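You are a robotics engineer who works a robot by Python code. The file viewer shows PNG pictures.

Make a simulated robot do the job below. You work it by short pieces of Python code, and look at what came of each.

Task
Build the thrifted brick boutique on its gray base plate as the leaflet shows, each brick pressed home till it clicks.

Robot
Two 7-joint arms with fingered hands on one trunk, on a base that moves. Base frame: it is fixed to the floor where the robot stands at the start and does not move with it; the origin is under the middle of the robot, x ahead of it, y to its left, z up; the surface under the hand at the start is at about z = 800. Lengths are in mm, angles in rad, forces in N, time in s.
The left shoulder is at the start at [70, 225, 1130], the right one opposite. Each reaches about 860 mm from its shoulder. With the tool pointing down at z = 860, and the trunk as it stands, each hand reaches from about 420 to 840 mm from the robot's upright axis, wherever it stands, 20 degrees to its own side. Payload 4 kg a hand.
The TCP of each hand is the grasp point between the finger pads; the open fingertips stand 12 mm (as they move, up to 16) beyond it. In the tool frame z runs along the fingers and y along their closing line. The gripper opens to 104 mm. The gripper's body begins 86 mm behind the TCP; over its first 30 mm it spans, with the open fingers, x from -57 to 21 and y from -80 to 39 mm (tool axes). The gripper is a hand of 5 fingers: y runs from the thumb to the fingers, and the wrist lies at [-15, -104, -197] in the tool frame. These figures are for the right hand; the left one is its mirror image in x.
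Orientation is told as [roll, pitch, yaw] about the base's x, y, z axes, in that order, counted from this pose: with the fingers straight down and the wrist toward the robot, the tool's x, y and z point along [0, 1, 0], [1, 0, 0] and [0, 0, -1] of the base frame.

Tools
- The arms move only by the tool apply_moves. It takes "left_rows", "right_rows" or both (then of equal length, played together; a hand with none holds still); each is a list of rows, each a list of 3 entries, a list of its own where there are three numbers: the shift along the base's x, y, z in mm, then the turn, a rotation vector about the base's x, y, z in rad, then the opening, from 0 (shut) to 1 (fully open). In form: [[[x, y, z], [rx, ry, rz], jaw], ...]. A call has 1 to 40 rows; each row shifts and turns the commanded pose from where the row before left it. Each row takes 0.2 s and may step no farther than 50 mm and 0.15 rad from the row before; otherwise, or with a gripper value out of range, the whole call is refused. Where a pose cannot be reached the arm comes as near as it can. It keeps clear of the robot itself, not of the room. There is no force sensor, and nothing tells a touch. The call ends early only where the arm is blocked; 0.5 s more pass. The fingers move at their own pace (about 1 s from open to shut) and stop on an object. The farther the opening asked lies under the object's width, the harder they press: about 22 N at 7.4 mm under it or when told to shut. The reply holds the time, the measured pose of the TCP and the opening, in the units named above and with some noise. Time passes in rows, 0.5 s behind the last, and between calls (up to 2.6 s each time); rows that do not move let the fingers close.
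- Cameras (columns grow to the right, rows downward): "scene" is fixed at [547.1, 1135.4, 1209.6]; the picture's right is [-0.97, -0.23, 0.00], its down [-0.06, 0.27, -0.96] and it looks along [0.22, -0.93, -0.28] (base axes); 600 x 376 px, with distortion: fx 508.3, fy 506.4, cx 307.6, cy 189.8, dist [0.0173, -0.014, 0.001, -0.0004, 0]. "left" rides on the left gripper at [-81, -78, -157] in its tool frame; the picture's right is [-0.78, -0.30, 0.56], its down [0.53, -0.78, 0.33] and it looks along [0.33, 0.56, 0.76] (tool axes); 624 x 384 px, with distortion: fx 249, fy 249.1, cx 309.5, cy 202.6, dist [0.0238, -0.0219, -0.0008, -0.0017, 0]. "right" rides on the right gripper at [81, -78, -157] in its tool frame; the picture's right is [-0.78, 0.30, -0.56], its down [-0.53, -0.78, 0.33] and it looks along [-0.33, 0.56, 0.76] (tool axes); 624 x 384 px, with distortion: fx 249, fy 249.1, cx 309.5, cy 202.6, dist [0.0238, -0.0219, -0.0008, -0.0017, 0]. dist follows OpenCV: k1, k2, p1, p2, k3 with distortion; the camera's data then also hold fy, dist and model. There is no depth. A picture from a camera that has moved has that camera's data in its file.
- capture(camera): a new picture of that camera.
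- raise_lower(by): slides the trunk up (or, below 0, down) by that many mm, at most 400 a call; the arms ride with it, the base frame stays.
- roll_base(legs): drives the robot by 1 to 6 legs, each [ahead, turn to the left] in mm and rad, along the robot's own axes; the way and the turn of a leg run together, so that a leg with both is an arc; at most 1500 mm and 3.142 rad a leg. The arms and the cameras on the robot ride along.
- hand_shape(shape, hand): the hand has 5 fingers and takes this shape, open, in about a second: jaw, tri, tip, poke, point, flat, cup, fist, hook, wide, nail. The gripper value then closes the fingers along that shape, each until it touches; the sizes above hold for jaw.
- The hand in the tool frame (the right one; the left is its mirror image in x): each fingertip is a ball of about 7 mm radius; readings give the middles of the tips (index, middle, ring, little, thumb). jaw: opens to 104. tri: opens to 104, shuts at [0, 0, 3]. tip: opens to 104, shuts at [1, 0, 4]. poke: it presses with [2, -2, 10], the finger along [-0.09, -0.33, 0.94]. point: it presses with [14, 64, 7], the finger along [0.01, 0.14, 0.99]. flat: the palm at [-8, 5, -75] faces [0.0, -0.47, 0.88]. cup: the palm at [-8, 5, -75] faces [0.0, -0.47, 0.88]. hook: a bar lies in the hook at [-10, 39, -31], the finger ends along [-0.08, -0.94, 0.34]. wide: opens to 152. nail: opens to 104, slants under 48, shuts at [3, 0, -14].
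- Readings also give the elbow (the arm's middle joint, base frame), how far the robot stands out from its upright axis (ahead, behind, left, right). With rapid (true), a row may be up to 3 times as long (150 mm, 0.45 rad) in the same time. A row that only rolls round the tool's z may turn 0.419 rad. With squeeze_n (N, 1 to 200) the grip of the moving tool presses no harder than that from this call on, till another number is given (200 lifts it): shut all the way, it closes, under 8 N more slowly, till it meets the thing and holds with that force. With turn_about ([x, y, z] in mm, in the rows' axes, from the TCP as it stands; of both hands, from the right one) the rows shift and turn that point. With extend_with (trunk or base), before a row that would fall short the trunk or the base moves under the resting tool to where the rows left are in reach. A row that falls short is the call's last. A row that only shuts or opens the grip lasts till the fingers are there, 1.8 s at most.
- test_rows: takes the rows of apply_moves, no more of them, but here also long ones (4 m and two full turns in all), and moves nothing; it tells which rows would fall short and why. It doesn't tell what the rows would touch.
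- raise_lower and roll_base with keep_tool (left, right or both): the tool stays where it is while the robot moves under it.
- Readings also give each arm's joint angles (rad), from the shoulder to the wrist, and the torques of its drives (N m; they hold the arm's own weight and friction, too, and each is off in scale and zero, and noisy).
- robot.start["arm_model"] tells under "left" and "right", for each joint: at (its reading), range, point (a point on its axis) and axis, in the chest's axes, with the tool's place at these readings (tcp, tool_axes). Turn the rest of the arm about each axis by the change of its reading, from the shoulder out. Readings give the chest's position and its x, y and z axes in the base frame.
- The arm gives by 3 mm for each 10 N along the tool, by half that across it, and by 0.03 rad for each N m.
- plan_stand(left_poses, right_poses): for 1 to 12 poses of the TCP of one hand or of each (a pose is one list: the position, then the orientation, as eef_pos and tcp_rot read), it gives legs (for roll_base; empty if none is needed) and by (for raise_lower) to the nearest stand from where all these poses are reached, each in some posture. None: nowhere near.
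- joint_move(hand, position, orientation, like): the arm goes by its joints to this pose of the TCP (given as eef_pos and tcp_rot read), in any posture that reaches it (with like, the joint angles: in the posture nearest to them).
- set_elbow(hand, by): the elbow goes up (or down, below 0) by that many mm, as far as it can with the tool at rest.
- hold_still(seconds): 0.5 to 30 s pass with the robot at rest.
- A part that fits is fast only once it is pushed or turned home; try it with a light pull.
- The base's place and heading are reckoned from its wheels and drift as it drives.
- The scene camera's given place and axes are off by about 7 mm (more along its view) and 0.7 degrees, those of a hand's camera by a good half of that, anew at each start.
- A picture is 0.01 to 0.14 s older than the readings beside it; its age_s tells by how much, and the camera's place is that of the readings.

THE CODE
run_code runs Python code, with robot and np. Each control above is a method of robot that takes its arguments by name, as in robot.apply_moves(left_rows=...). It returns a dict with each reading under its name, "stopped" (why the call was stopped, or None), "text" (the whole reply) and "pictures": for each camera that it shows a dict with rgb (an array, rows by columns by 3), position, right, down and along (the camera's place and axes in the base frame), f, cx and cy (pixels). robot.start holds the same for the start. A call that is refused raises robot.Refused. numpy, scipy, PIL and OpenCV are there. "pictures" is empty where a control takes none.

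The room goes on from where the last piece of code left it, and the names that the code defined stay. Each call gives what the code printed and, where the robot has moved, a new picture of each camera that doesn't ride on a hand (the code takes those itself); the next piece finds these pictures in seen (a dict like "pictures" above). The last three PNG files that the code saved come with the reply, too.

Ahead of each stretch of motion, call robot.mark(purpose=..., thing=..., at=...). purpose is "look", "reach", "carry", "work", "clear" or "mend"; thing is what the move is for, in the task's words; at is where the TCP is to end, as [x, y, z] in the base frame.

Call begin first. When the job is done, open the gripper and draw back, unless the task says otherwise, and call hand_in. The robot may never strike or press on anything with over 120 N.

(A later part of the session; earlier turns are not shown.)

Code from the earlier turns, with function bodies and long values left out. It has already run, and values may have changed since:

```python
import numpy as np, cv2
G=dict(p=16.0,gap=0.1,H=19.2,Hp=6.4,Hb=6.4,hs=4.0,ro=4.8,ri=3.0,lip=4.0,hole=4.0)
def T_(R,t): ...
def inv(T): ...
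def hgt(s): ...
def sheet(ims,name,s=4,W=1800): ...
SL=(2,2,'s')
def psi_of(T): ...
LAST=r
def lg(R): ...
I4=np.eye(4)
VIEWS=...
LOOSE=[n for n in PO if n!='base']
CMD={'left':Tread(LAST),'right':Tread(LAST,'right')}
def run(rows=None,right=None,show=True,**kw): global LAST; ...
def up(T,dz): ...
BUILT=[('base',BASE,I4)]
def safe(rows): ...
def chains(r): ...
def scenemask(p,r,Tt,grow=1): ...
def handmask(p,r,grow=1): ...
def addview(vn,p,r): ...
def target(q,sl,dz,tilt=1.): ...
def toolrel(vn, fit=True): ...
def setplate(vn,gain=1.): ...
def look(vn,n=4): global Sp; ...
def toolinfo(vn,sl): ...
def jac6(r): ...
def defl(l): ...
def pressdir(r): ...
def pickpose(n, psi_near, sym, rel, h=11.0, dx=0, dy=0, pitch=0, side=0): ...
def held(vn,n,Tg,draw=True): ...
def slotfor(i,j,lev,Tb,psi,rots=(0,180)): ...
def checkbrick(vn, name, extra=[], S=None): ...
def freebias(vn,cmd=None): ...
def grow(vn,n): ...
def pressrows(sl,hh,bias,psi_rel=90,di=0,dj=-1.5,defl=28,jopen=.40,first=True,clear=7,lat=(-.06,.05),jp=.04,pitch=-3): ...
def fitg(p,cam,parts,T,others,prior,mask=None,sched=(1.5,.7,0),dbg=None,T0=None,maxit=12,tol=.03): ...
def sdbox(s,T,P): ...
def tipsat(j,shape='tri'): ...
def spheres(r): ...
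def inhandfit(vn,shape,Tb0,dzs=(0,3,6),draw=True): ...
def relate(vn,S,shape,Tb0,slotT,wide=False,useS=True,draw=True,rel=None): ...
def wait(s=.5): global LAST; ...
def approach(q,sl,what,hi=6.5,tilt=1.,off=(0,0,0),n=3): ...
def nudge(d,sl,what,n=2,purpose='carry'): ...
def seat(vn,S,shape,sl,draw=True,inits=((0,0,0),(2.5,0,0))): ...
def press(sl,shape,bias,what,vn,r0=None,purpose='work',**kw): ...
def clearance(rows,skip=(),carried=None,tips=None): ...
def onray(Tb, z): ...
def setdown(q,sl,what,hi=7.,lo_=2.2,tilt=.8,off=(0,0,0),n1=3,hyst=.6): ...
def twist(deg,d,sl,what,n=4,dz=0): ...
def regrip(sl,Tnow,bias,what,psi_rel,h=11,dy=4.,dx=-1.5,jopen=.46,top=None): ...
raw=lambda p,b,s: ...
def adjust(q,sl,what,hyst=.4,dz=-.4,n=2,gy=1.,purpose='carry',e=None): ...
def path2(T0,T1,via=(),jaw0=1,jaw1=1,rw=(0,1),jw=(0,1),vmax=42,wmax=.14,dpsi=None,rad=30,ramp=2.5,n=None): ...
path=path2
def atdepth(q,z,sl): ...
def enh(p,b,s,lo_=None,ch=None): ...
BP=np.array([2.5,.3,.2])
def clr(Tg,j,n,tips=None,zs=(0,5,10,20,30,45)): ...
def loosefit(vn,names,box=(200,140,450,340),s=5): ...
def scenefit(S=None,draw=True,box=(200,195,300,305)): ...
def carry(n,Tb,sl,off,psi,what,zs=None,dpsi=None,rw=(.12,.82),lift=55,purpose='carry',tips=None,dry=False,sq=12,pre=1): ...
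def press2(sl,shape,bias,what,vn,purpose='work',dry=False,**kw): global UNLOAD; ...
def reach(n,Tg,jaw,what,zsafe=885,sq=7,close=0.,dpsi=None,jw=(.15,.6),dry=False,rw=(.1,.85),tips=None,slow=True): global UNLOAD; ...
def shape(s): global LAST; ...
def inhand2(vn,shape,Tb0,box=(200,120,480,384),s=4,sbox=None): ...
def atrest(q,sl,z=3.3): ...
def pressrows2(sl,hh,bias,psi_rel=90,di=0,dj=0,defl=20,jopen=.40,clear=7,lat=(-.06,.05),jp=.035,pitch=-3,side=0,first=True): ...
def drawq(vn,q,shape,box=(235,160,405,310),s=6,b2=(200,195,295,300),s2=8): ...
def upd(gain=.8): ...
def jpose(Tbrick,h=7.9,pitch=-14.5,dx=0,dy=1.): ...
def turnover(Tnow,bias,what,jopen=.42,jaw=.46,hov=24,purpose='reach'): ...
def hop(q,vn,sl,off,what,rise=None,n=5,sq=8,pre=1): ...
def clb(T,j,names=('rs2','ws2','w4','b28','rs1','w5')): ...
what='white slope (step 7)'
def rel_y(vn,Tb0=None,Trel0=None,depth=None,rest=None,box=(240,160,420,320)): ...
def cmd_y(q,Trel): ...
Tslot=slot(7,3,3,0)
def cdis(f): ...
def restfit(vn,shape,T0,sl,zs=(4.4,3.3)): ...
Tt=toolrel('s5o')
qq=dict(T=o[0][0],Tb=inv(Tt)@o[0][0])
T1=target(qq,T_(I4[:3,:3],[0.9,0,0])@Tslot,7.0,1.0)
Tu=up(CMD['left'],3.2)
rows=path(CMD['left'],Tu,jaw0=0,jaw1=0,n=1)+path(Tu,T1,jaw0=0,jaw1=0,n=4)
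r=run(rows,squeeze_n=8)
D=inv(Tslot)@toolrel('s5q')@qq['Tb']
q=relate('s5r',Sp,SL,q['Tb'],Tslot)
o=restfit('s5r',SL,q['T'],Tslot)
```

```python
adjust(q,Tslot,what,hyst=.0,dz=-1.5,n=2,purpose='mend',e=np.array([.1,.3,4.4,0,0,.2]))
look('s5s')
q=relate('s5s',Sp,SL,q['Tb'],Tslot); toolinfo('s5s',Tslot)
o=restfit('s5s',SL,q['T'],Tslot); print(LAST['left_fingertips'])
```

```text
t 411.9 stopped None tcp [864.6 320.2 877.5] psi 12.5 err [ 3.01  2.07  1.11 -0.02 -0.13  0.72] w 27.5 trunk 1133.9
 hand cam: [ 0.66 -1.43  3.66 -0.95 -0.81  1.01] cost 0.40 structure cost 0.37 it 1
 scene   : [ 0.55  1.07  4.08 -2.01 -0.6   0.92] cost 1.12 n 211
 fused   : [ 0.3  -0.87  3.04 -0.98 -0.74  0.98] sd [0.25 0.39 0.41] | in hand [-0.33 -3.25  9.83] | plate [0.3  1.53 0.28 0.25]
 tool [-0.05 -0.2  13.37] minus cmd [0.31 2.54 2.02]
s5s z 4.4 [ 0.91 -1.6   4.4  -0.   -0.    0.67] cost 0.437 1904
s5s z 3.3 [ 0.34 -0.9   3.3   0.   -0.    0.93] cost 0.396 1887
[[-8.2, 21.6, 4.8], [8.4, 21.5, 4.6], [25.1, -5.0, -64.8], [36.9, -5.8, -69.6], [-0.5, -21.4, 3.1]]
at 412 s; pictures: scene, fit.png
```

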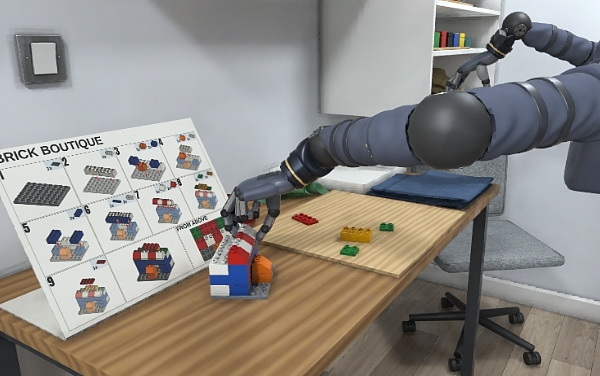

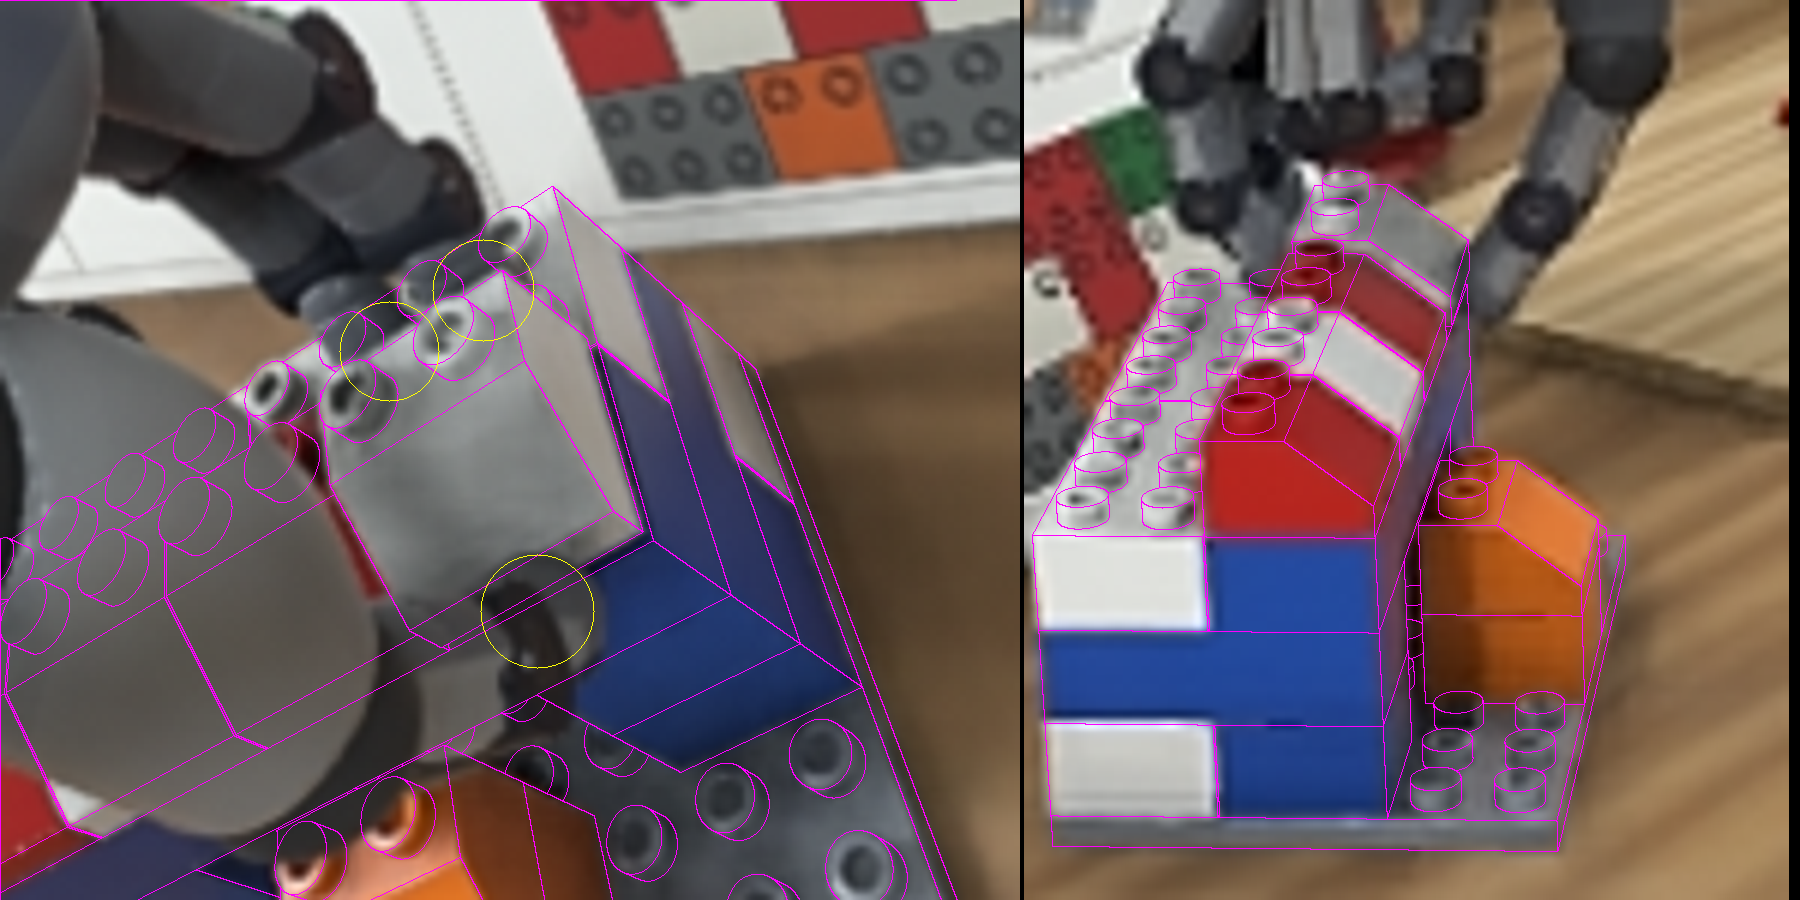

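```python
robot.mark(purpose='clear',thing=what,at=(CMD['left'][:3,3]+[0,0,1.5]).tolist())
r=run([[[0,0,0.],[0,0,0],0.42]])
look('s5t')
q=relate('s5t',Sp,SL,None,Tslot,rel=[up(Tslot,3.3)]); toolinfo('s5t',Tslot)
o=restfit('s5t',SL,q['T'],Tslot,(4.4,3.3,2.5)); print(LAST['left_fingertips'])
```

```text
t 413.4 stopped None tcp [862.9 319.9 876. ] psi 12.4 err [ 1.31  1.77 -0.39  0.09  0.13  0.65] w 43.0 trunk 1133.9
 hand cam: [ 0.46 -1.45  3.8  -1.48  1.14  1.27] cost 0.37 structure cost 0.38 it 0
 scene   : [ 0.46 -1.72  3.36  0.33  2.37  1.84] cost 1.07 n 295
 fused   : [ 0.55 -1.6   3.97 -1.29  1.26  1.3 ] sd [0.23 0.34 0.38] | in hand [-0.73 -3.18  6.53] | plate [0.12 0.77 0.89 0.39]
 tool [-0.19 -0.15 11.09] minus cmd [ 0.32  2.69 -0.26]
s5t z 4.4 [ 0.93 -1.57  4.4  -0.    0.    0.33] cost 0.371 2424
s5t z 3.3 [ 0.36 -0.81  3.3  -0.    0.    0.45] cost 0.362 2406
s5t z 2.5 [-0.02 -0.26  2.5   0.    0.    0.42] cost 0.368 2399
[[-9.5, 28.1, 4.3], [8.8, 29.0, 4.0], [24.8, -5.9, -57.8], [36.8, -7.7, -65.5], [0.2, -30.7, 3.0]]
at 413 s; pictures: scene, fit.png
```

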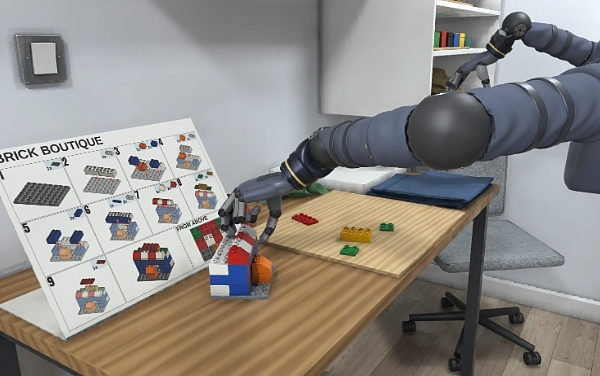

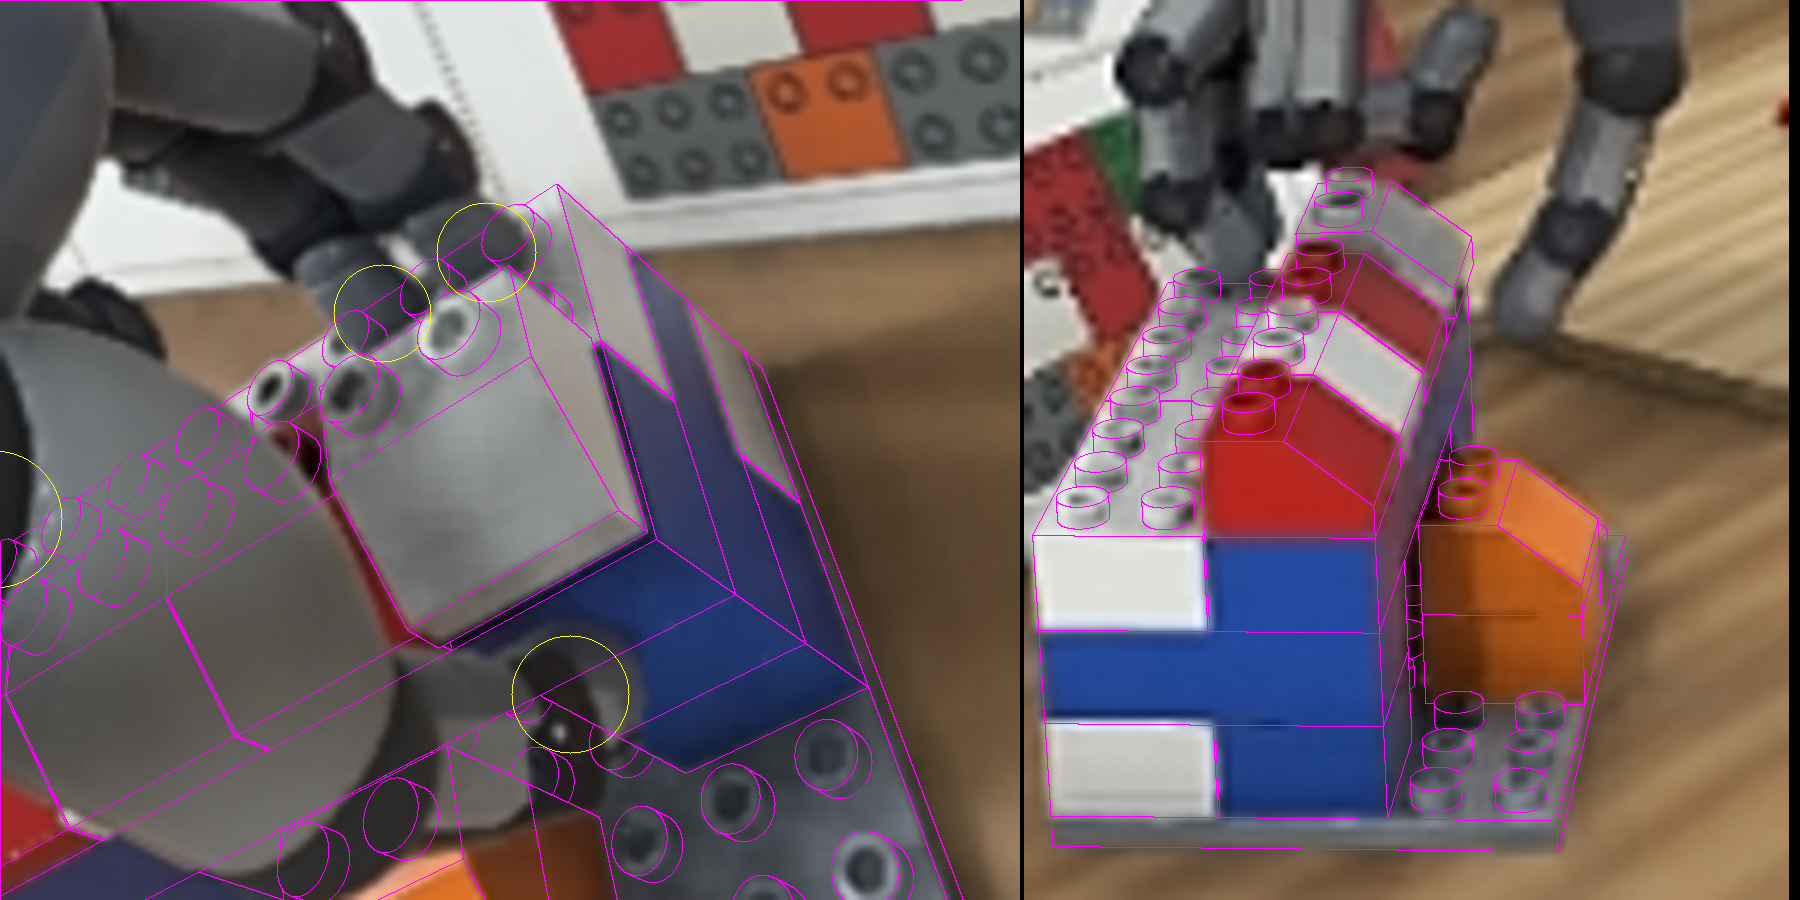

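```python
rows,Tp=pressrows2(Tslot,hgt(SL)+G['hs'],np.array([.4,2.9,.6]),psi_rel=90,di=0,dj=-.8,defl=21,pitch=-10,jp=.42,jopen=.42,first=False)
print(len(rows))
up_rows=rows[:-5]
for r_ in up_rows: print(np.round(r_[0],1),np.round(r_[1],3),r_[2])
safe(up_rows)
robot.mark(purpose='reach',thing=what,at=(CMD['left'][:3,3]+np.sum([r_[0] for r_ in up_rows],axis=0)).tolist())
r=run(up_rows)
look('s5u',n=6)
q=relate('s5u',Sp,SL,None,Tslot,rel=[up(Tslot,3.3)]); toolinfo('s5u',Tslot)
o=restfit('s5u',SL,q['T'],Tslot,(4.4,3.3,2.5))
```

```text
10
[0.  0.  9.5] [0. 0. 0.] 0.42
[ 0.   0.  13.5] [0. 0. 0.] 0.42
[0.  0.  9.5] [0. 0. 0.] 0.42
[-0.3 -0.3 -1.5] [-0.    0.04 -0.  ] 0.42
[-0.3 -0.3 -1.5] [-0.    0.04 -0.  ] 0.42
t 414.8 stopped None tcp [861.4 318.1 908.1] psi 11.8 err [ 0.48  0.49  2.2   0.23 -0.27  0.41] w 43.0 trunk 1131.2
 hand cam: [ 0.06 -0.23  3.32  1.56  0.18  0.11] cost 0.60 structure cost 0.49 it 2
 scene   : [0.1  0.01 3.71 0.74 0.71 0.59] cost 1.10 n 368
 fused   : [ 0.09 -0.26  3.4   1.41  0.23  0.17] sd [0.18 0.22 0.33] | in hand [ 0.49 -6.55 38.79] | plate [ 1.65  0.27 -0.52  0.23]
 tool [ 0.73 -1.06 42.73] minus cmd [0.29 2.13 1.87]
s5u z 4.4 [ 0.61 -1.19  4.4   0.   -0.    0.49] cost 0.619 2147
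s5u z 3.3 [ 0.06 -0.54  3.3   0.    0.    0.57] cost 0.607 2121
s5u z 2.5 [-0.34 -0.07  2.5   0.    0.    0.65] cost 0.610 2111
at 415 s; pictures: scene, fit.png
```

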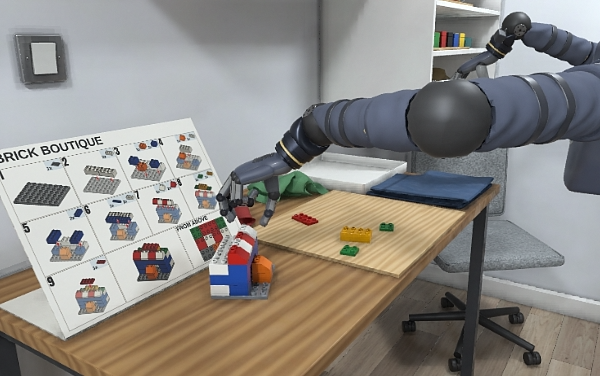

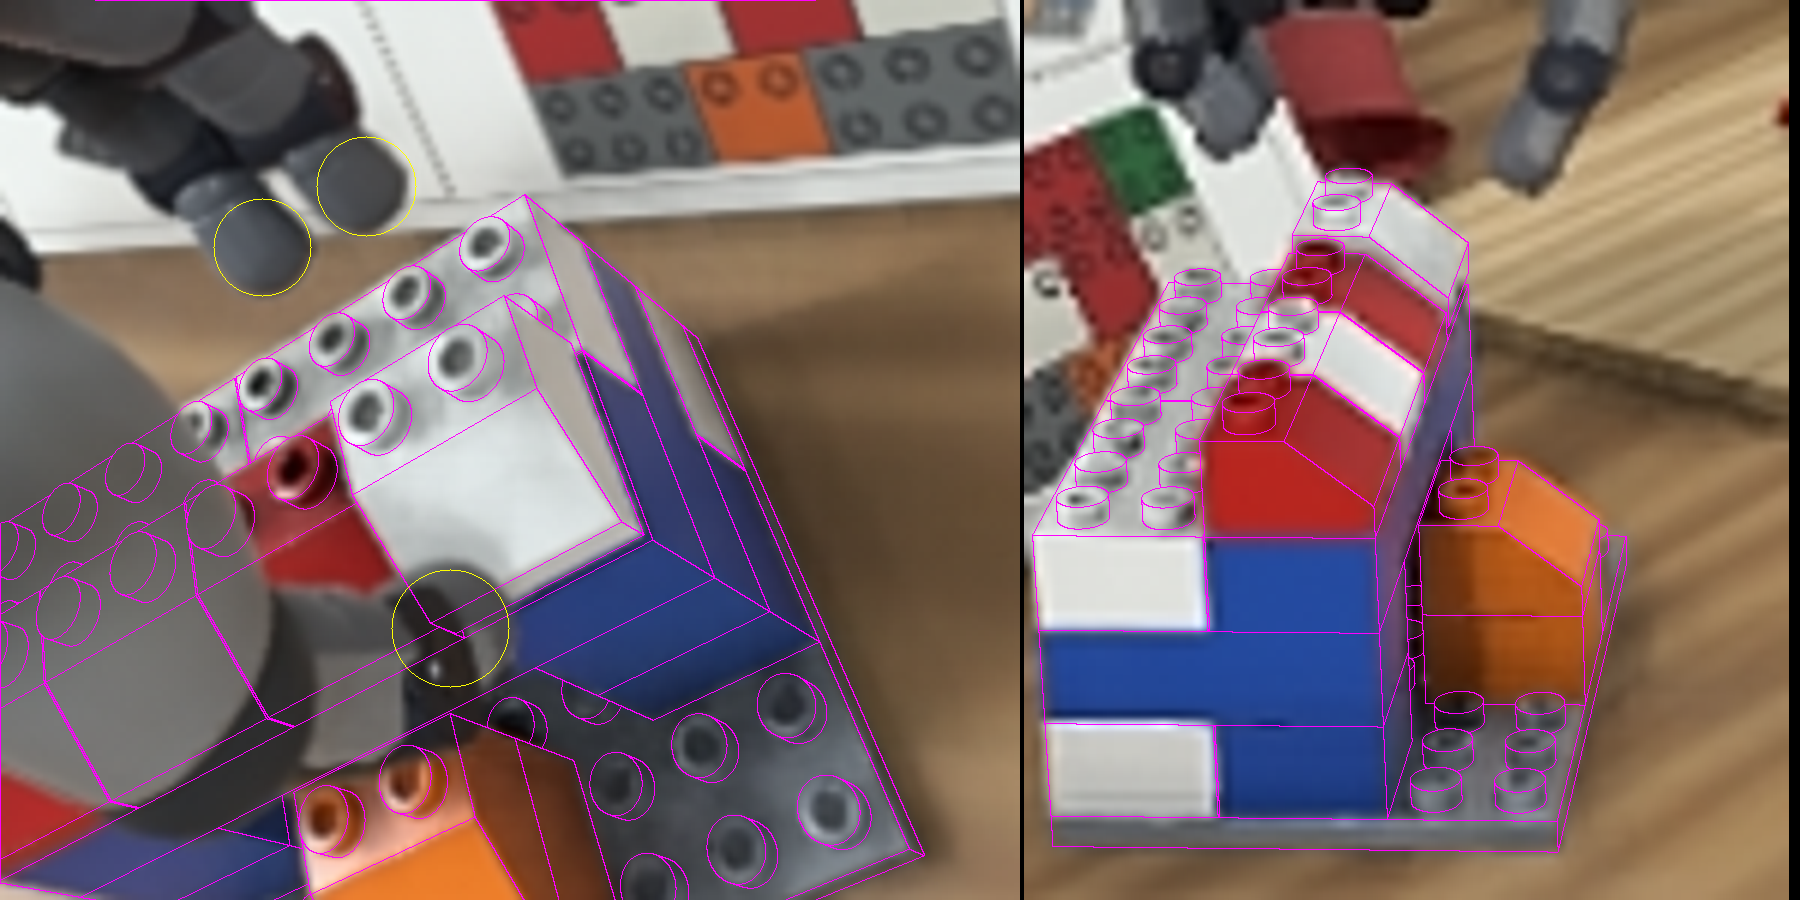

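```python
e=press2(Tslot,SL,np.array([.4,2.3,1.6]),what,'s5v',psi_rel=90,di=0.2,dj=-1.0,defl=21,pitch=-10,jp=.03,jopen=.42,first=False,lat=(-.05,.04))
p=VIEWS['s5v']['p']
a=raw(p,(250,160,400,300),6); b=raw(Sp,(210,205,280,285),10)
sheet([a,b],'z.png',1)
```

```text
t 418.1 stopped None tcp [864.4 318.5 896. ] psi 12.0 err [ 4.68 -0.31 21.1  -0.03 -2.37  0.45] w 3.2 trunk 1131.1
 tips [[-8.9, 7.9, 3.6], [8.6, 7.8, 2.2]] [-0.4, -9.2, 2.6] force [ 5.05  2.05 28.47]
 seat (hand cam): z -0.74 tilt -1.9 -0.2 corners [-0.28 -1.32 -0.15 -1.2 ] cost 0.36 n 1343 structure 0.44 plate [-0.16  1.53 -0.74  0.21]
 seat (scene)   : z -2.75 tilt -1.8 -0.1 n 202
 tool [ 0.43  0.01 31.21] minus cmd [ 2.49  1.43 21.34]
at 418 s; pictures: scene, fit.png, z.png
```

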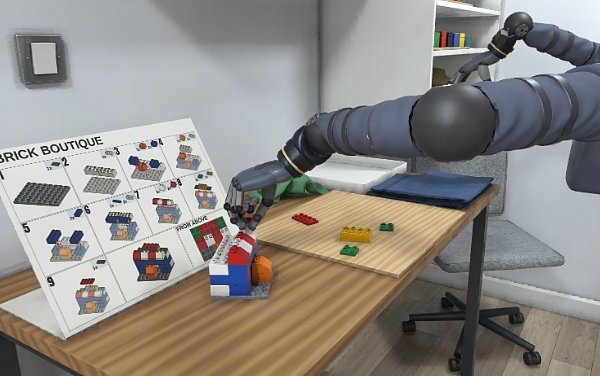

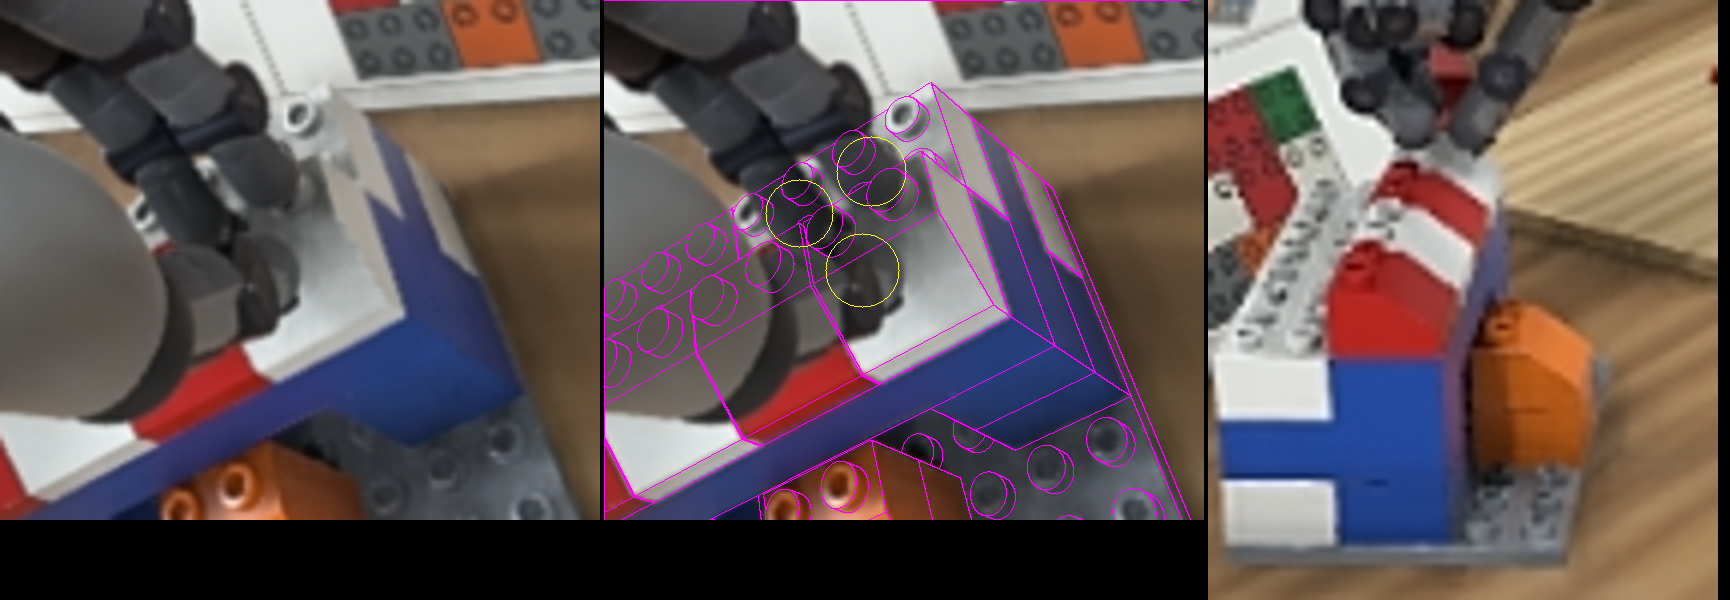

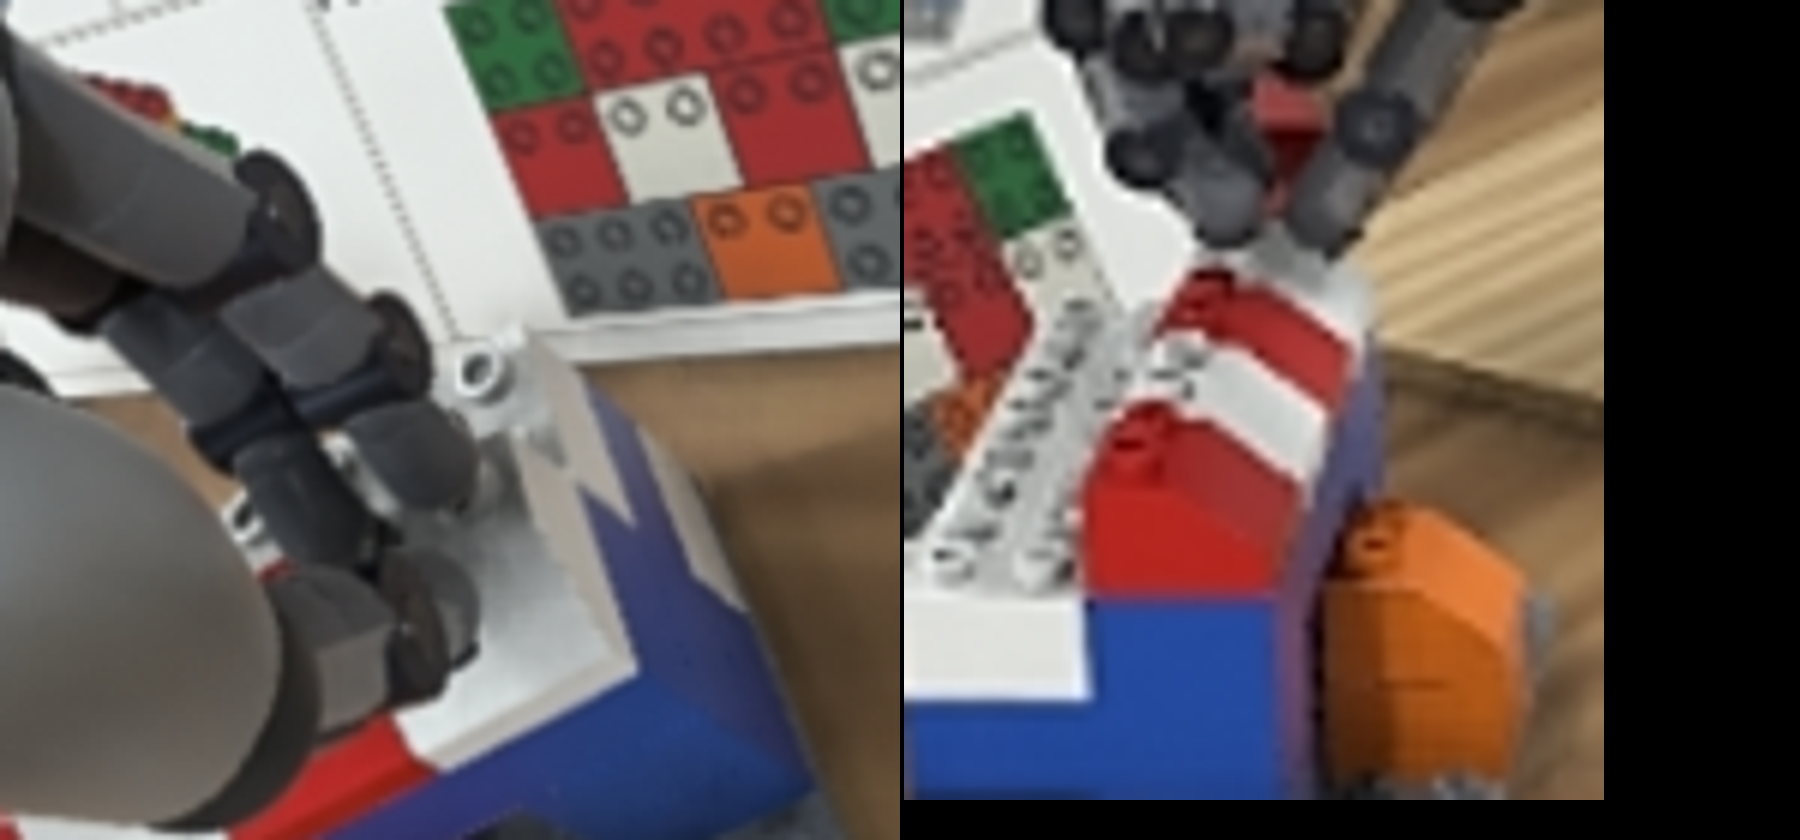

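```python
BUILT.append(('ws1',SL,Tslot)); setplate('s5v',.3)
for f in (reach,pickpose,clearance,spheres,tipsat,shape,carry,safe): cdis(f)
print(LOOSE)
```

```text
reach (n, Tg, jaw, what, zsafe=885, sq=7, close=0.0, dpsi=None, jw=(0.15, 0.6), dry=False, rw=(0.1, 0.85), tips=None, slow=True, purpose='reach')
Tg copy (0) =>Tc, Tc; None 3 3 [] BP -= =>[]; CMD 'left' [] =>T0; JAW 'left' [] =>j; L0 =>rows;
UNLOAD ?NONE path T0 UNLOAD j j 3 ('jaw0', 'jaw1', 'n') (5) =>rows; UNLOAD =>T0;
T0 None 3 3 [] =>p0; max zsafe p0 2 [] (2) =>zs; slow ?FALSE up Tc 9 (2) Tc =>Tm;
dpsi ?NOT_NONE psi_of Tc (1) psi_of T0 (1) - =>dpsi;
rows path T0 Tm np r_ p0 None 2 zs [] np r_ Tc None 2 3 [] max Tc (2, 3) [] slow ?FALSE 60 25 + 880 (2) [] L2 j jaw, rw jw, dpsi 26 0.145 40 ('rw', 'jw', 'dpsi', 'rad', 'wmax', 'vmax') (11) += =>rows;
slow ?FALSE rows L0 (0, 0, -6.0) L0 (0, 0, 0) jaw L3 L0 (0, 0, -3.0) L0 (0, 0, 0) jaw L3 L2 += =>rows;
clearance rows n BUILT -1 [] 0 [] tips ('skip', 'tips') (3) =>c; min c values (0) (1) 1.5 bool(>) ?TRUE dry ?TRUE
close ?NONE rows Z0 close L1 + L1 += =>rows;
safe rows (1)
dry ?FALSE print len rows (1) (1) rows RET
robot mark purpose, what Tg None 3 3 [] tolist (0) ('purpose', 'thing', 'at') (3)
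run rows sq ('squeeze_n',) (2) =>r; None =>UNLOAD; print len rows (1) 'rows; tips' r 'left_fingertips' [] (3) r RET
pickpose (n, psi_near, sym, rel, h=11.0, dx=0, dy=0, pitch=0, side=0)
near np degrees X 'o_' n + [] 2 [] (1) rel + psi_near, sym (3) =>psi; tool objW n (1) None 3 3 [] 0 0 h L3 + psi, pitch side (4) =>T;
T T_ I4 None 3 None 3 [] dx, dy -3.3 L3 (2) @ RET
clearance (rows, skip=(), carried=None, tips=None)
CMD 'left' [] copy (0) =>T; =>out; LAST 'left_eef_pos' [] 2 [] =>za, za; T (2, 3) [] - 3 > =>rising;
rows =>d, w; =>j;
range 2 (1) =>f;
T_ rv np array w (1) 2 / (1) T None 3 None 3 [] @ T None 3 3 [] np array d (1) 2 / + (2) =>T; spheres tips ?TRUE tipsat max j 0.05 (2) (1) (1) =>P, R;
rising ?FALSE T (2, 3) [] za 4 + bool(<) ?FALSE
False =>rising;
carried ?FALSE np vstack P xf carried 1 [] corners carried 0 [] (1) (2) L2 (1) =>P; np r_ R np zeros 8 (1) [] =>R;
xf T, P (2) =>P, P; None None None 2 [] LU @ =>u, P; None None None 2 [] LV @ =>v;
np hypot np maximum 777 0.584 P None None 2 [] 801 - * + u - 0.864 * 0 (2) np maximum 497 v - 0 (2) (2) R - =>dl; 'leaflet' dl min (0) =>c;
LOOSE =>n;
n skip ?TRUE sdbox SH n [] objW n (1) P (3) R - min (0) c n =>[];
BUILT 1 None =>n; =>s; =>t;
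n skip ?TRUE sdbox s objW 'base' (1) t @ P (3) R - min (0) c 'built ' n + =>[];
c items (0) =>k; =>x; min out get k 1000000000.0 (2) x (2) out k =>[];
print ' clearance' out items (0) k x =>k; =>x; x 14 bool(<) ?TRUE k 'leaflet' bool(==) ?TRUE k round float x (1) 1 (2) =>x; =>k; (2) out RET =>x; =>k;
spheres (r)
L0 =>P; L0 =>R;
chains r (1) =>ch;
list ch (1) =>ch;
ch 0 [] 0 [] 2 [] 0 bool(>) ?FALSE np array ch 0 [] 0 [] (1) L0 (0, 0, 4.5) - 7.0 ch 0 =>[];
zip ch None -1 ch 1 None (2) =>a, ra; =>b, rb;
np linspace 0 1 4 (3) =>f, P; append np array a (1) 1 f - * np array b (1) f * + (1) R append ra 1 f - * rb, f * + (1)
P append L0 (-81, -78, -157) (1) R append 28 (1) P append L0 (45, 10, -85) (1) R append 14 (1)
np array P float (2) np array R (1) RET
tipsat (j, shape='tri')
7 52 j * + =>y; dict -9 y 3.8 L3 9 y 3.8 L3 L0 (25, -7, -55) L0 (36, -8, -62) 0 y neg 2.5 L3 L5 shape ('left_fingertips', 'left_shape') (2) RET
shape (s)
robot hand_shape s 'left' ('shape', 'hand') (2) =>r, r; =>LAST; 1.0 JAW 'left' =>[]; print 't' r 't' [] r 'stopped' [] 'w' r 'left_gripper_width' [] r 'left_fingertips' [] (6) r RET
carry (n, Tb, sl, off, psi, what, zs=None, dpsi=None, rw=(0.12, 0.82), lift=55, purpose='carry', tips=None, dry=False, sq=12, pre=1, vmax=34)
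objW 'base' (1) T_ I4 None 3 None 3 [] off (2) @ sl @ inv Tb (1) @ =>Tw; print ' hover psi %.1f' psi_of Tw (1) % (1) abs psi_of Tw (1) psi - 180 + 360 % 180 - (1) 20 bool(<) ?TRUE
Tw copy (0) =>Tc; Tc None 3 3 [] BIAS -= =>[]; CMD 'left' [] None 3 3 [] =>p0; JAW 'left' [] =>j;
p0 2 [] lift + =>z1; zs ?NOT_NONE Tc (2, 3) [] 38 + zs =>z2; up Tc 9 (2) =>Tm;
dpsi ?NOT_NONE psi_of Tc (1) psi_of CMD 'left' [] (1) - =>dpsi;
lift ?FALSE np r_ p0 None 2 max z1 z2 15 - (2) [] L1 L0 np r_ Tc None 2 3 [] z2 [] L1 + =>via;
Z0 j L1 + L1 pre * L0 (0, 0, 3.0) L0 (0, 0, 0) j L3 L1 + path up CMD 'left' [] 3 (2) Tm via j j rw, dpsi 28 0.14 vmax ('rw', 'dpsi', 'rad', 'wmax', 'vmax') (10) + L0 (0, 0, -6.0) L0 (0, 0, 0) j L3 L0 (0, 0, -3.0) L0 (0, 0, 0) j L3 L2 + =>rows;
clearance rows a b _ L0 =>a; =>b; =>_; a b 0.25 L3 =>_; =>b; =>a; n SH n [] Tb tips ?TRUE LAST ('skip', 'carried', 'tips') (4) =>c; safe rows (1)
dry ?FALSE rows RET
min c values (0) (1) 0 bool(>) ?TRUE
robot mark purpose, what Tw None 3 3 [] tolist (0) ('purpose', 'thing', 'at') (3) run rows sq ('squeeze_n',) (2) =>r; print len rows (1) 'rows; tips' r 'left_fingertips' [] (3)
n LOOSE ?FALSE LOOSE remove n (1)
r RET
=>_; =>b; =>a;
safe (rows)
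robot test_rows rows ('left_rows',) (1) 'text' [] =>t;
t startswith 'every row is in reach' (1) ?TRUE RuntimeError t (1)
['y', 'g1', 'g2', 'rp']
at 418 s; pictures: none, as the robot has not moved
```

```python
for f in (handmask,addview,chains,scenemask,loosefit,inhand2,seat,grow,slotfor,path): cdis(f)
```

```text
handmask (p, r, grow=1)
np zeros (1152, 1872) np uint8 (2) =>m; cv2 fillPoly m np round PALM 3 * (1) astype np int32 (1) L1 1 (3) pj p xf inv TCAM 'left' [] ex CALM (1) @ (1) np array r 'left_fingertips' [] (1) (2) (2) 0.5 + 3 * =>t;
m <code object cap at 0x55d7fa546ae0, file "code29", line 28> =>cap;
np array 860 540 L2 (1) t 0 [] 925 628 L2 - 0.3 0.45 L2 * + =>pip;
cap (760, 525) 36 pip 38 (4) t 0 [] -10 -40 L2 + =>d, cap; pip 38 d 36 (4) cap d 30 t 0 [] 10 3 L2 + 25 (4)
t 1 [] -20 -30 L2 + =>d, cap; (780, 590) 32 d 32 (4) cap d 28 t 1 [] 10 5 L2 + 24 (4)
t 4 [] 0 18 L2 + =>d, cap; (865, 880) 62 d 38 (4) cap d 34 t 4 [] 16 2 L2 + 30 (4)
r 'left_shape' [] ('tri', 'tip', 'nail') ?FALSE
(2, 3) =>k, cap; (760, 640) 32 t, k [] 10 4 L2 + 27 (4)
ndi binary_dilation cv2 resize m 255 * (624, 384) cv2 INTER_AREA ('interpolation',) (3) 100 > grow ('iterations',) (2) RET
addview (vn, p, r)
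dict p 'left' False handmask p, r (2) list LOOSE (1) ('p', 'cam', 'fr', 'mask', 'there') (5) VIEWS vn =>[]; r R_ vn =>[]; np zeros 6 (1) X 'v_' vn + =>[]; VIEWS vn [] 'mask' [] RET
chains (r)
np array r 'left_fingertips' [] float (2) =>t; L0 =>out;
(0, 1) =>k;
t, k [] =>a, out; append a L0 (0, -1, 4) + 7.0 a L0 (0, 9, -8) + 9.0 a 0 [] 30 0.35 a 1 [] * + -33 L3 10.0 a 0 [] 30 -80 L3 13.0 L4 (1)
(2, 3) =>k;
t, k [] =>a;
a 2 [] -35 bool(<) ?FALSE out append a 8.0 a 0 [] 3 -40 L3 9.0 a 0 [] 25 -40 L3 10.0 a 0 [] 28 -80 L3 12.0 L4 (1)
out append a L0 (0, -1, 4) + 7.0 a L0 (0, 9, -8) + 9.0 a 0 [] 30 0.35 a 1 [] * + -38 L3 10.0 a 0 [] 30 -80 L3 13.0 L4 (1)
t 4 [] =>a, out; append a L0 (0, 0, 5) + 7.5 a L0 (0, -8, -13) + 10.0 a 0 [] -26 0.45 a 1 [] * + -50 L3 13.0 L0 (0, -25, -90) 22.0 L4 (1)
out append L0 (15, 25, -85) 30.0 L0 (15, -50, -130) 38.0 L0 (15, -104, -197) 50.0 L3 (1)
out RET
scenemask (p, r, Tt, grow=1)
np zeros (1128, 1800) np uint8 (2) =>m; inv camW 'S0' (1) (1) Tt @ =>Ci;
chains r (1) =>ch;
zip ch None -1 ch 1 None (2) =>a, ra; =>b, rb;
np linspace 0 1 10 (3) =>f;
xf Ci np array a (1) 1 f - * np array b (1) f * + (2) =>c; pj p, c (2) 0 [] 0.5 + 3 * =>uv; cv2 circle m int uv 0 [] (1) int uv 1 [] (1) int ra 1 f - * rb, f * + 508 * c 2 [] / 3 * (1) 1 -1 (5)
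ndi binary_dilation cv2 resize m 255 * (600, 376) cv2 INTER_AREA ('interpolation',) (3) 100 > grow ('iterations',) (2) RET
loosefit (vn, names, box=(200, 140, 450, 340), s=5)
VIEWS vn [] 'p' [] =>p; VIEWS vn [] 'mask' [] =>mk; inv camW vn (1) (1) =>Ci; =>out; L0 =>ob;
names =>n;
fitg p 'left' SH n [] I4 L1 Ci objW n (1) @ LOOSE k L0 =>k, k; n bool(!=) ?TRUE SH k [] Ci objW k (1) @ =>k; L0 (3, 3, 0.7, 0.004, 0.004, 0.04) mk (2, 1.5, 1, 0.5, 0, 0) (8) =>m;
m ?TRUE TC (0) m 'T' [] @ out, n =>[]; ob append SH n [] m 'T' [] (1) print n 'in tool' out, n [] None 3 3 [] 'vs map' err6 camW vn (1) m 'T' [] @ objW n (1) (2) 'cost %.2f n %d' m 'cost' [] m 'n' [] % (6)
show p LAST ob, box s 'fit.png' (6) out RET
=>k;
inhand2 (vn, shape, Tb0, box=(200, 120, 480, 384), s=4, sbox=None)
look vn (1) =>p; VIEWS vn [] 'mask' [] =>mk;
min (0, 3) dz L0 =>dz; fitg p 'left' shape I4 L1 inv TC (0) (1) up Tb0, dz (2) @ L0 L0 (3, 3, 3, 0.06, 0.06, 0.05) mk (1.5, 0.7, 0) (8) =>dz; <code object <lambda> at 0x7efcde62f050, file "code124", line 6> ('key',) (2) =>m;
TC (0) m 'T' [] @ =>Tb; print ' in hand' Tb None 3 3 [] 'turn' np degrees lg Tb None 3 None 3 [] Tb0 None 3 None 3 [] T @ (1) (1) 'cost %.2f' m 'cost' [] % (5)
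print ' tips in brick frame' xf inv Tb (1) np array LAST 'left_fingertips' [] (1) (2) L0 (0, 1, 4) [] tolist (0) __repr__ (0) None 0 np round xf inv Tb (1) np array LAST 'left_fingertips' [] (1) (2) L0 (0, 1, 4) [] 1 (2) tolist (0) (3)
show p LAST shape, m 'T' [] L1 box, s None (6) L1 =>ims;
pj Sp xf inv camW 'S0' (1) (1) Tread LAST (1) None 3 3 [] None [] (2) (2) 0 [] astype int (1) =>c, ims; append raw Sp c 0 [] 45 - c 1 [] 55 - c 0 [] 45 + c 1 [] 35 + 7 (3) (1) sheet ims 'fit.png' 1 1800 ('W',) (4) Tb RET
=>dz;
seat (vn, S, shape, sl, draw=True, inits=((0, 0, 0), (2.5, 0, 0)))
VIEWS vn [] =>v, v; 'p' [] =>p, v; 'mask' [] =>mk; R_ vn [] =>r; inv camW vn (1) (1) objW 'base' (1) @ =>C0;
fitg p 'left' parts (0) C0, shape C0, sl @ L1 L0 (3, 3, 2.5, 0.004, 0.004, 0.02) mk (2.2, 1.2, 0.6, 0) (8) =>ms, ms; 'T' [] =>Cs, ms; MEAS vn 'base' =>[]; parts (0) s t L0 =>s, t; s, Cs t @ =>st; =>s; =>t;
inits z a b L0 =>z; =>a; =>b; fitg p 'left' shape I4 L1 Cs, sl @ ex np array 0 0 z np radians a (1) np radians b (1) 0 L6 (1) (1) @ st L0 (0.1, 0.1, 3, 0.06, 0.06, 0.004) mk (0.6, 0) (8) =>c; =>a; =>z; =>b; c k L0 =>k; k ?TRUE k =>c; =>k;
c ?FALSE
min c <code object <lambda> at 0x7efcde62ea30, file "code58", line 7> ('key',) (2) =>m; inv Cs (1) m 'T' [] @ =>T; err6 T sl (2) =>e; xf inv sl (1) T @ corners shape (1) None None 2 [] (2) None None 2 [] =>cz;
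print ' seat (hand cam): z %.2f tilt %.1f %.1f corners' e 2 [] e 3 [] e 4 [] % cz 'cost %.2f n %d' m 'cost' [] m 'n' [] % 'structure %.2f' ms 'cost' [] % 'plate' lo inv C0 (1) Cs @ (1) L0 (1, 1, 1, 57, 57, 57) * L0 (0, 1, 2, 5) [] (6)
sl =>T; None =>e;
inv camW 'S0' (1) (1) objW 'base' (1) @ =>C2; scenemask S, r objW 'base' (1) inv Cs (1) @ inv TC (0) (1) @ (3) =>sm;
fitg S 'scene' parts (0) C2 shape C2 T @ L1 L0 (1.5, 3.0, 1.5, 0.001, 0.001, 0.02) sm (0.7, 0) (8) =>m2; m2 ?FALSE m2 'T' [] C2 =>C2;
m2 ?FALSE fitg S 'scene' shape I4 L1 C2 T @ parts (0) s t L0 =>s, t; s C2 t @ =>t; =>s; L0 (0.08, 0.08, 3, 0.04, 0.04, 0.003) sm (0.5, 0) (8) None =>m3;
m3 ?FALSE err6 inv C2 (1) m3 'T' [] @ sl (2) =>e3; print ' seat (scene)   : z %.2f tilt %.1f %.1f n %d' e3 2 [] e3 3 [] e3 4 [] m3 'n' [] % (1)
draw ?FALSE
pj p, Cs T @ None 3 3 [] (2) 0 [] astype int (1) =>c; int np clip c 0 [] 80 - 0 474 (3) (1) =>x0; int np clip c 1 [] 70 - 0 254 (3) (1) =>y0; x0 y0 x0 150 + y0 130 + =>bx; (208, 205, 293, 305) =>b2;
<code object <lambda> at 0x7efcd85843b0, file "code58", line 16> =>raw;
sheet raw p bx 4 (3) show p, r st, shape Cs T @ L1 + bx 4 None (6) raw S b2 6 (3) L3 'fit.png' 1 1730 ('W',) (4)
e RET
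=>t; =>s;
=>b; =>a; =>z; =>k;
=>t; =>s;
grow (vn, n)
ndi binary_dilation VIEWS vn [] 'mask' [] n ('iterations',) (2) VIEWS vn [] 'mask' =>[];
slotfor (i, j, lev, Tb, psi, rots=(0, 180))
min rots k L0 =>k; slot i, j lev, k (4) =>k; Tb psi <code object <lambda> at 0x7efcde842e70, file "code42", line 12> ('key',) (2) RET =>k;
path2 (T0, T1, via=(), jaw0=1, jaw1=1, rw=(0, 1), jw=(0, 1), vmax=42, wmax=0.14, dpsi=None, rad=30, ramp=2.5, n=None)
n ?FALSE path_old T0, T1 via, jaw0 jaw1, rw jw, vmax wmax, n dpsi, rad (12) RET
400 =>M; path_old T0, T1 via, jaw0 jaw1, rw jw, vmax wmax, M dpsi, rad (12) =>fine, T0; L1 =>Ts, jaw0; L1 =>js;
fine =>d; =>w; =>j; Ts append T_ rv w (1) Ts -1 [] None 3 None 3 [] @ Ts -1 [] None 3 3 [] d + (2) (1) js append j (1)
np r_ 0 np cumsum fine d w j L0 =>d; =>w; =>j; np linalg norm d (1) vmax / 4 ** np linalg norm w (1) wmax / 4 ** + 0.25 ** 1e-09 + =>j; =>w; =>d; (1) [] =>c;
int np ceil c -1 [] ramp + 0.5 - (1) (1) =>N;
np arange N (1) 0.5 + =>t; np minimum 1 np minimum t N t - (2) ramp / 0.08 + (2) =>v;
v sum (0) c -1 [] bool(>=) ?FALSE
N 1 += =>N;
np r_ 0 np cumsum v (1) [] v sum (0) / c -1 [] * =>s; L0 =>out; L0 =>jo;
s =>x;
np interp x c np arange M 1 + (1) (3) =>f; min int f (1) M 1 - (2) =>k; f k -= =>f; fine k [] =>d; =>w; =>j;
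out append T_ rv np array w (1) f * (1) Ts k [] None 3 None 3 [] @ Ts k [] None 3 3 [] np array d (1) f * + (2) (1) jo append js k [] js k 1 + [] js k [] - f * + (1)
longrows out (1) =>rows;
zip rows jo 1 None (2) =>r_; =>j; float np clip j 0 1 (3) (1) r_ 2 =>[];
rows RET
=>j; =>w; =>d;
at 418 s; pictures: none, as the robot has not moved
```

```python
what='green 2x2 plate (step 8)'
Tg=pickpose('g1',-98,90,0,h=45)
print(Tg.round(1),psi_of(Tg),BP)
rows=reach('g1',Tg,1.0,what,zsafe=948,close=None,slow=False,dry=True,jw=(.35,1),rw=(.15,.95))
```

```text
[[  1.   -0.1   0.  691.1]
 [ -0.1  -1.    0.  212.2]
 [  0.    0.   -1.  858.1]
 [  0.    0.    0.    1. ]] -97.47282628156863 [2.5 0.3 0.2]
 clearance {'leaflet': 93.7, 'built rs2': 6.9}
20
at 418 s; pictures: scene
```

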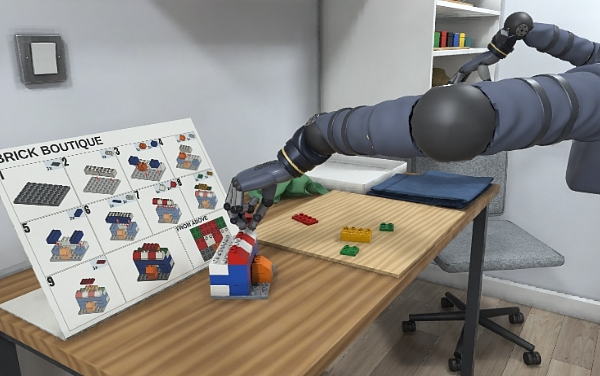

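```python
r=reach('g1',Tg,1.0,what,zsafe=948,close=None,slow=False,jw=(.35,1),rw=(.15,.95))
shape('nail')
look('g1a')
o=loosefit('g1a',['g1','y'],box=(180,100,500,384),s=4)
print(LAST['text'][:1500])
```

```text
clearance {'leaflet': 93.7, 'built rs2': 6.9}
t 422.6 stopped None tcp [693.2 216.2 857.8] psi -97.2 err [ 4.61  4.28 -0.06 -0.07 -0.51  0.3 ] w 99.2 trunk 1129.9
20 rows; tips [[-9.0, 58.2, 3.2], [8.6, 58.9, 4.1], [24.3, -6.8, -54.9], [36.3, -9.5, -60.8], [-0.6, -59.0, 0.8]]
t 423.5 None w 93.5 [[0.8, 53.9, 4.3], [9.1, -2.8, -43.9], [24.3, -6.8, -54.9], [36.3, -9.5, -60.8], [-0.6, -59.0, 0.8]]
g1 in tool [-2.89  3.09 49.68] vs map [-1.23 -0.01 -0.38 -0.09  0.08 -0.03] cost 0.37 n 1711
y in tool [ 4.94 77.49 50.22] vs map [-1.06  0.24 -0.85 -0.29 -0.21 -0.19] cost 0.55 n 2222
t: 423.5
left_eef_pos: [693.3, 216.0, 858.2]
left_tcp_rot: [0.009, 0.001, -1.696]
left_gripper_width: 93.5
left_shape: nail
left_fingertips: [[0.8, 53.9, 4.3], [9.1, -2.8, -43.9], [24.3, -6.8, -54.9], [36.3, -9.5, -60.8], [-0.6, -59.0, 0.8]]
left_joint angles: [1.503, 1.169, -1.71, 1.761, 2.047, -0.962, -1.018]
left_joint torques: [13.06, 0.78, 6.98, 0.53, 0.45, 0.34, 0.08]
left_elbow: [517.8, 542.8, 1117.2]
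right_eef_pos: [448.7, -385.1, 1057.7]
right_tcp_rot: [0.001, 0.001, -0.304]
right_gripper_width: 103.6
right_shape: jaw
right_fingertips: [[5.9, 58.4, 3.0], [-11.3, 59.0, 4.1], [-28.5, 58.9, -0.6], [-43.6, 56.8, -18.4], [0.2, -59.0, 2.2]]
right_joint angles: [1.314, 1.583, -0.86, 2.173, -1.672, 1.407, -2.539]
right_joint torques: [7.7, 4.15, 7.48, -0.29, -0.29, -0.43, 0.16]
right_elbow: [70.9, -444.5, 1137.1]
trunk travel left (down, up): [-625.0, 315.0]
robot x, y, heading: [152.7, 110.3, -0.306]
stands out: [549.0, 270.0, 590.0, 622.0]
chest position: [152.8, 111.5, 1129.9]
chest axes: [[0.9544, -0.2986, -0.0001], [0.2986, 0.9544, 0.0], [0.0001, 0.0, 1.0]]
at 424 s; pictures: scene, fit.png
```

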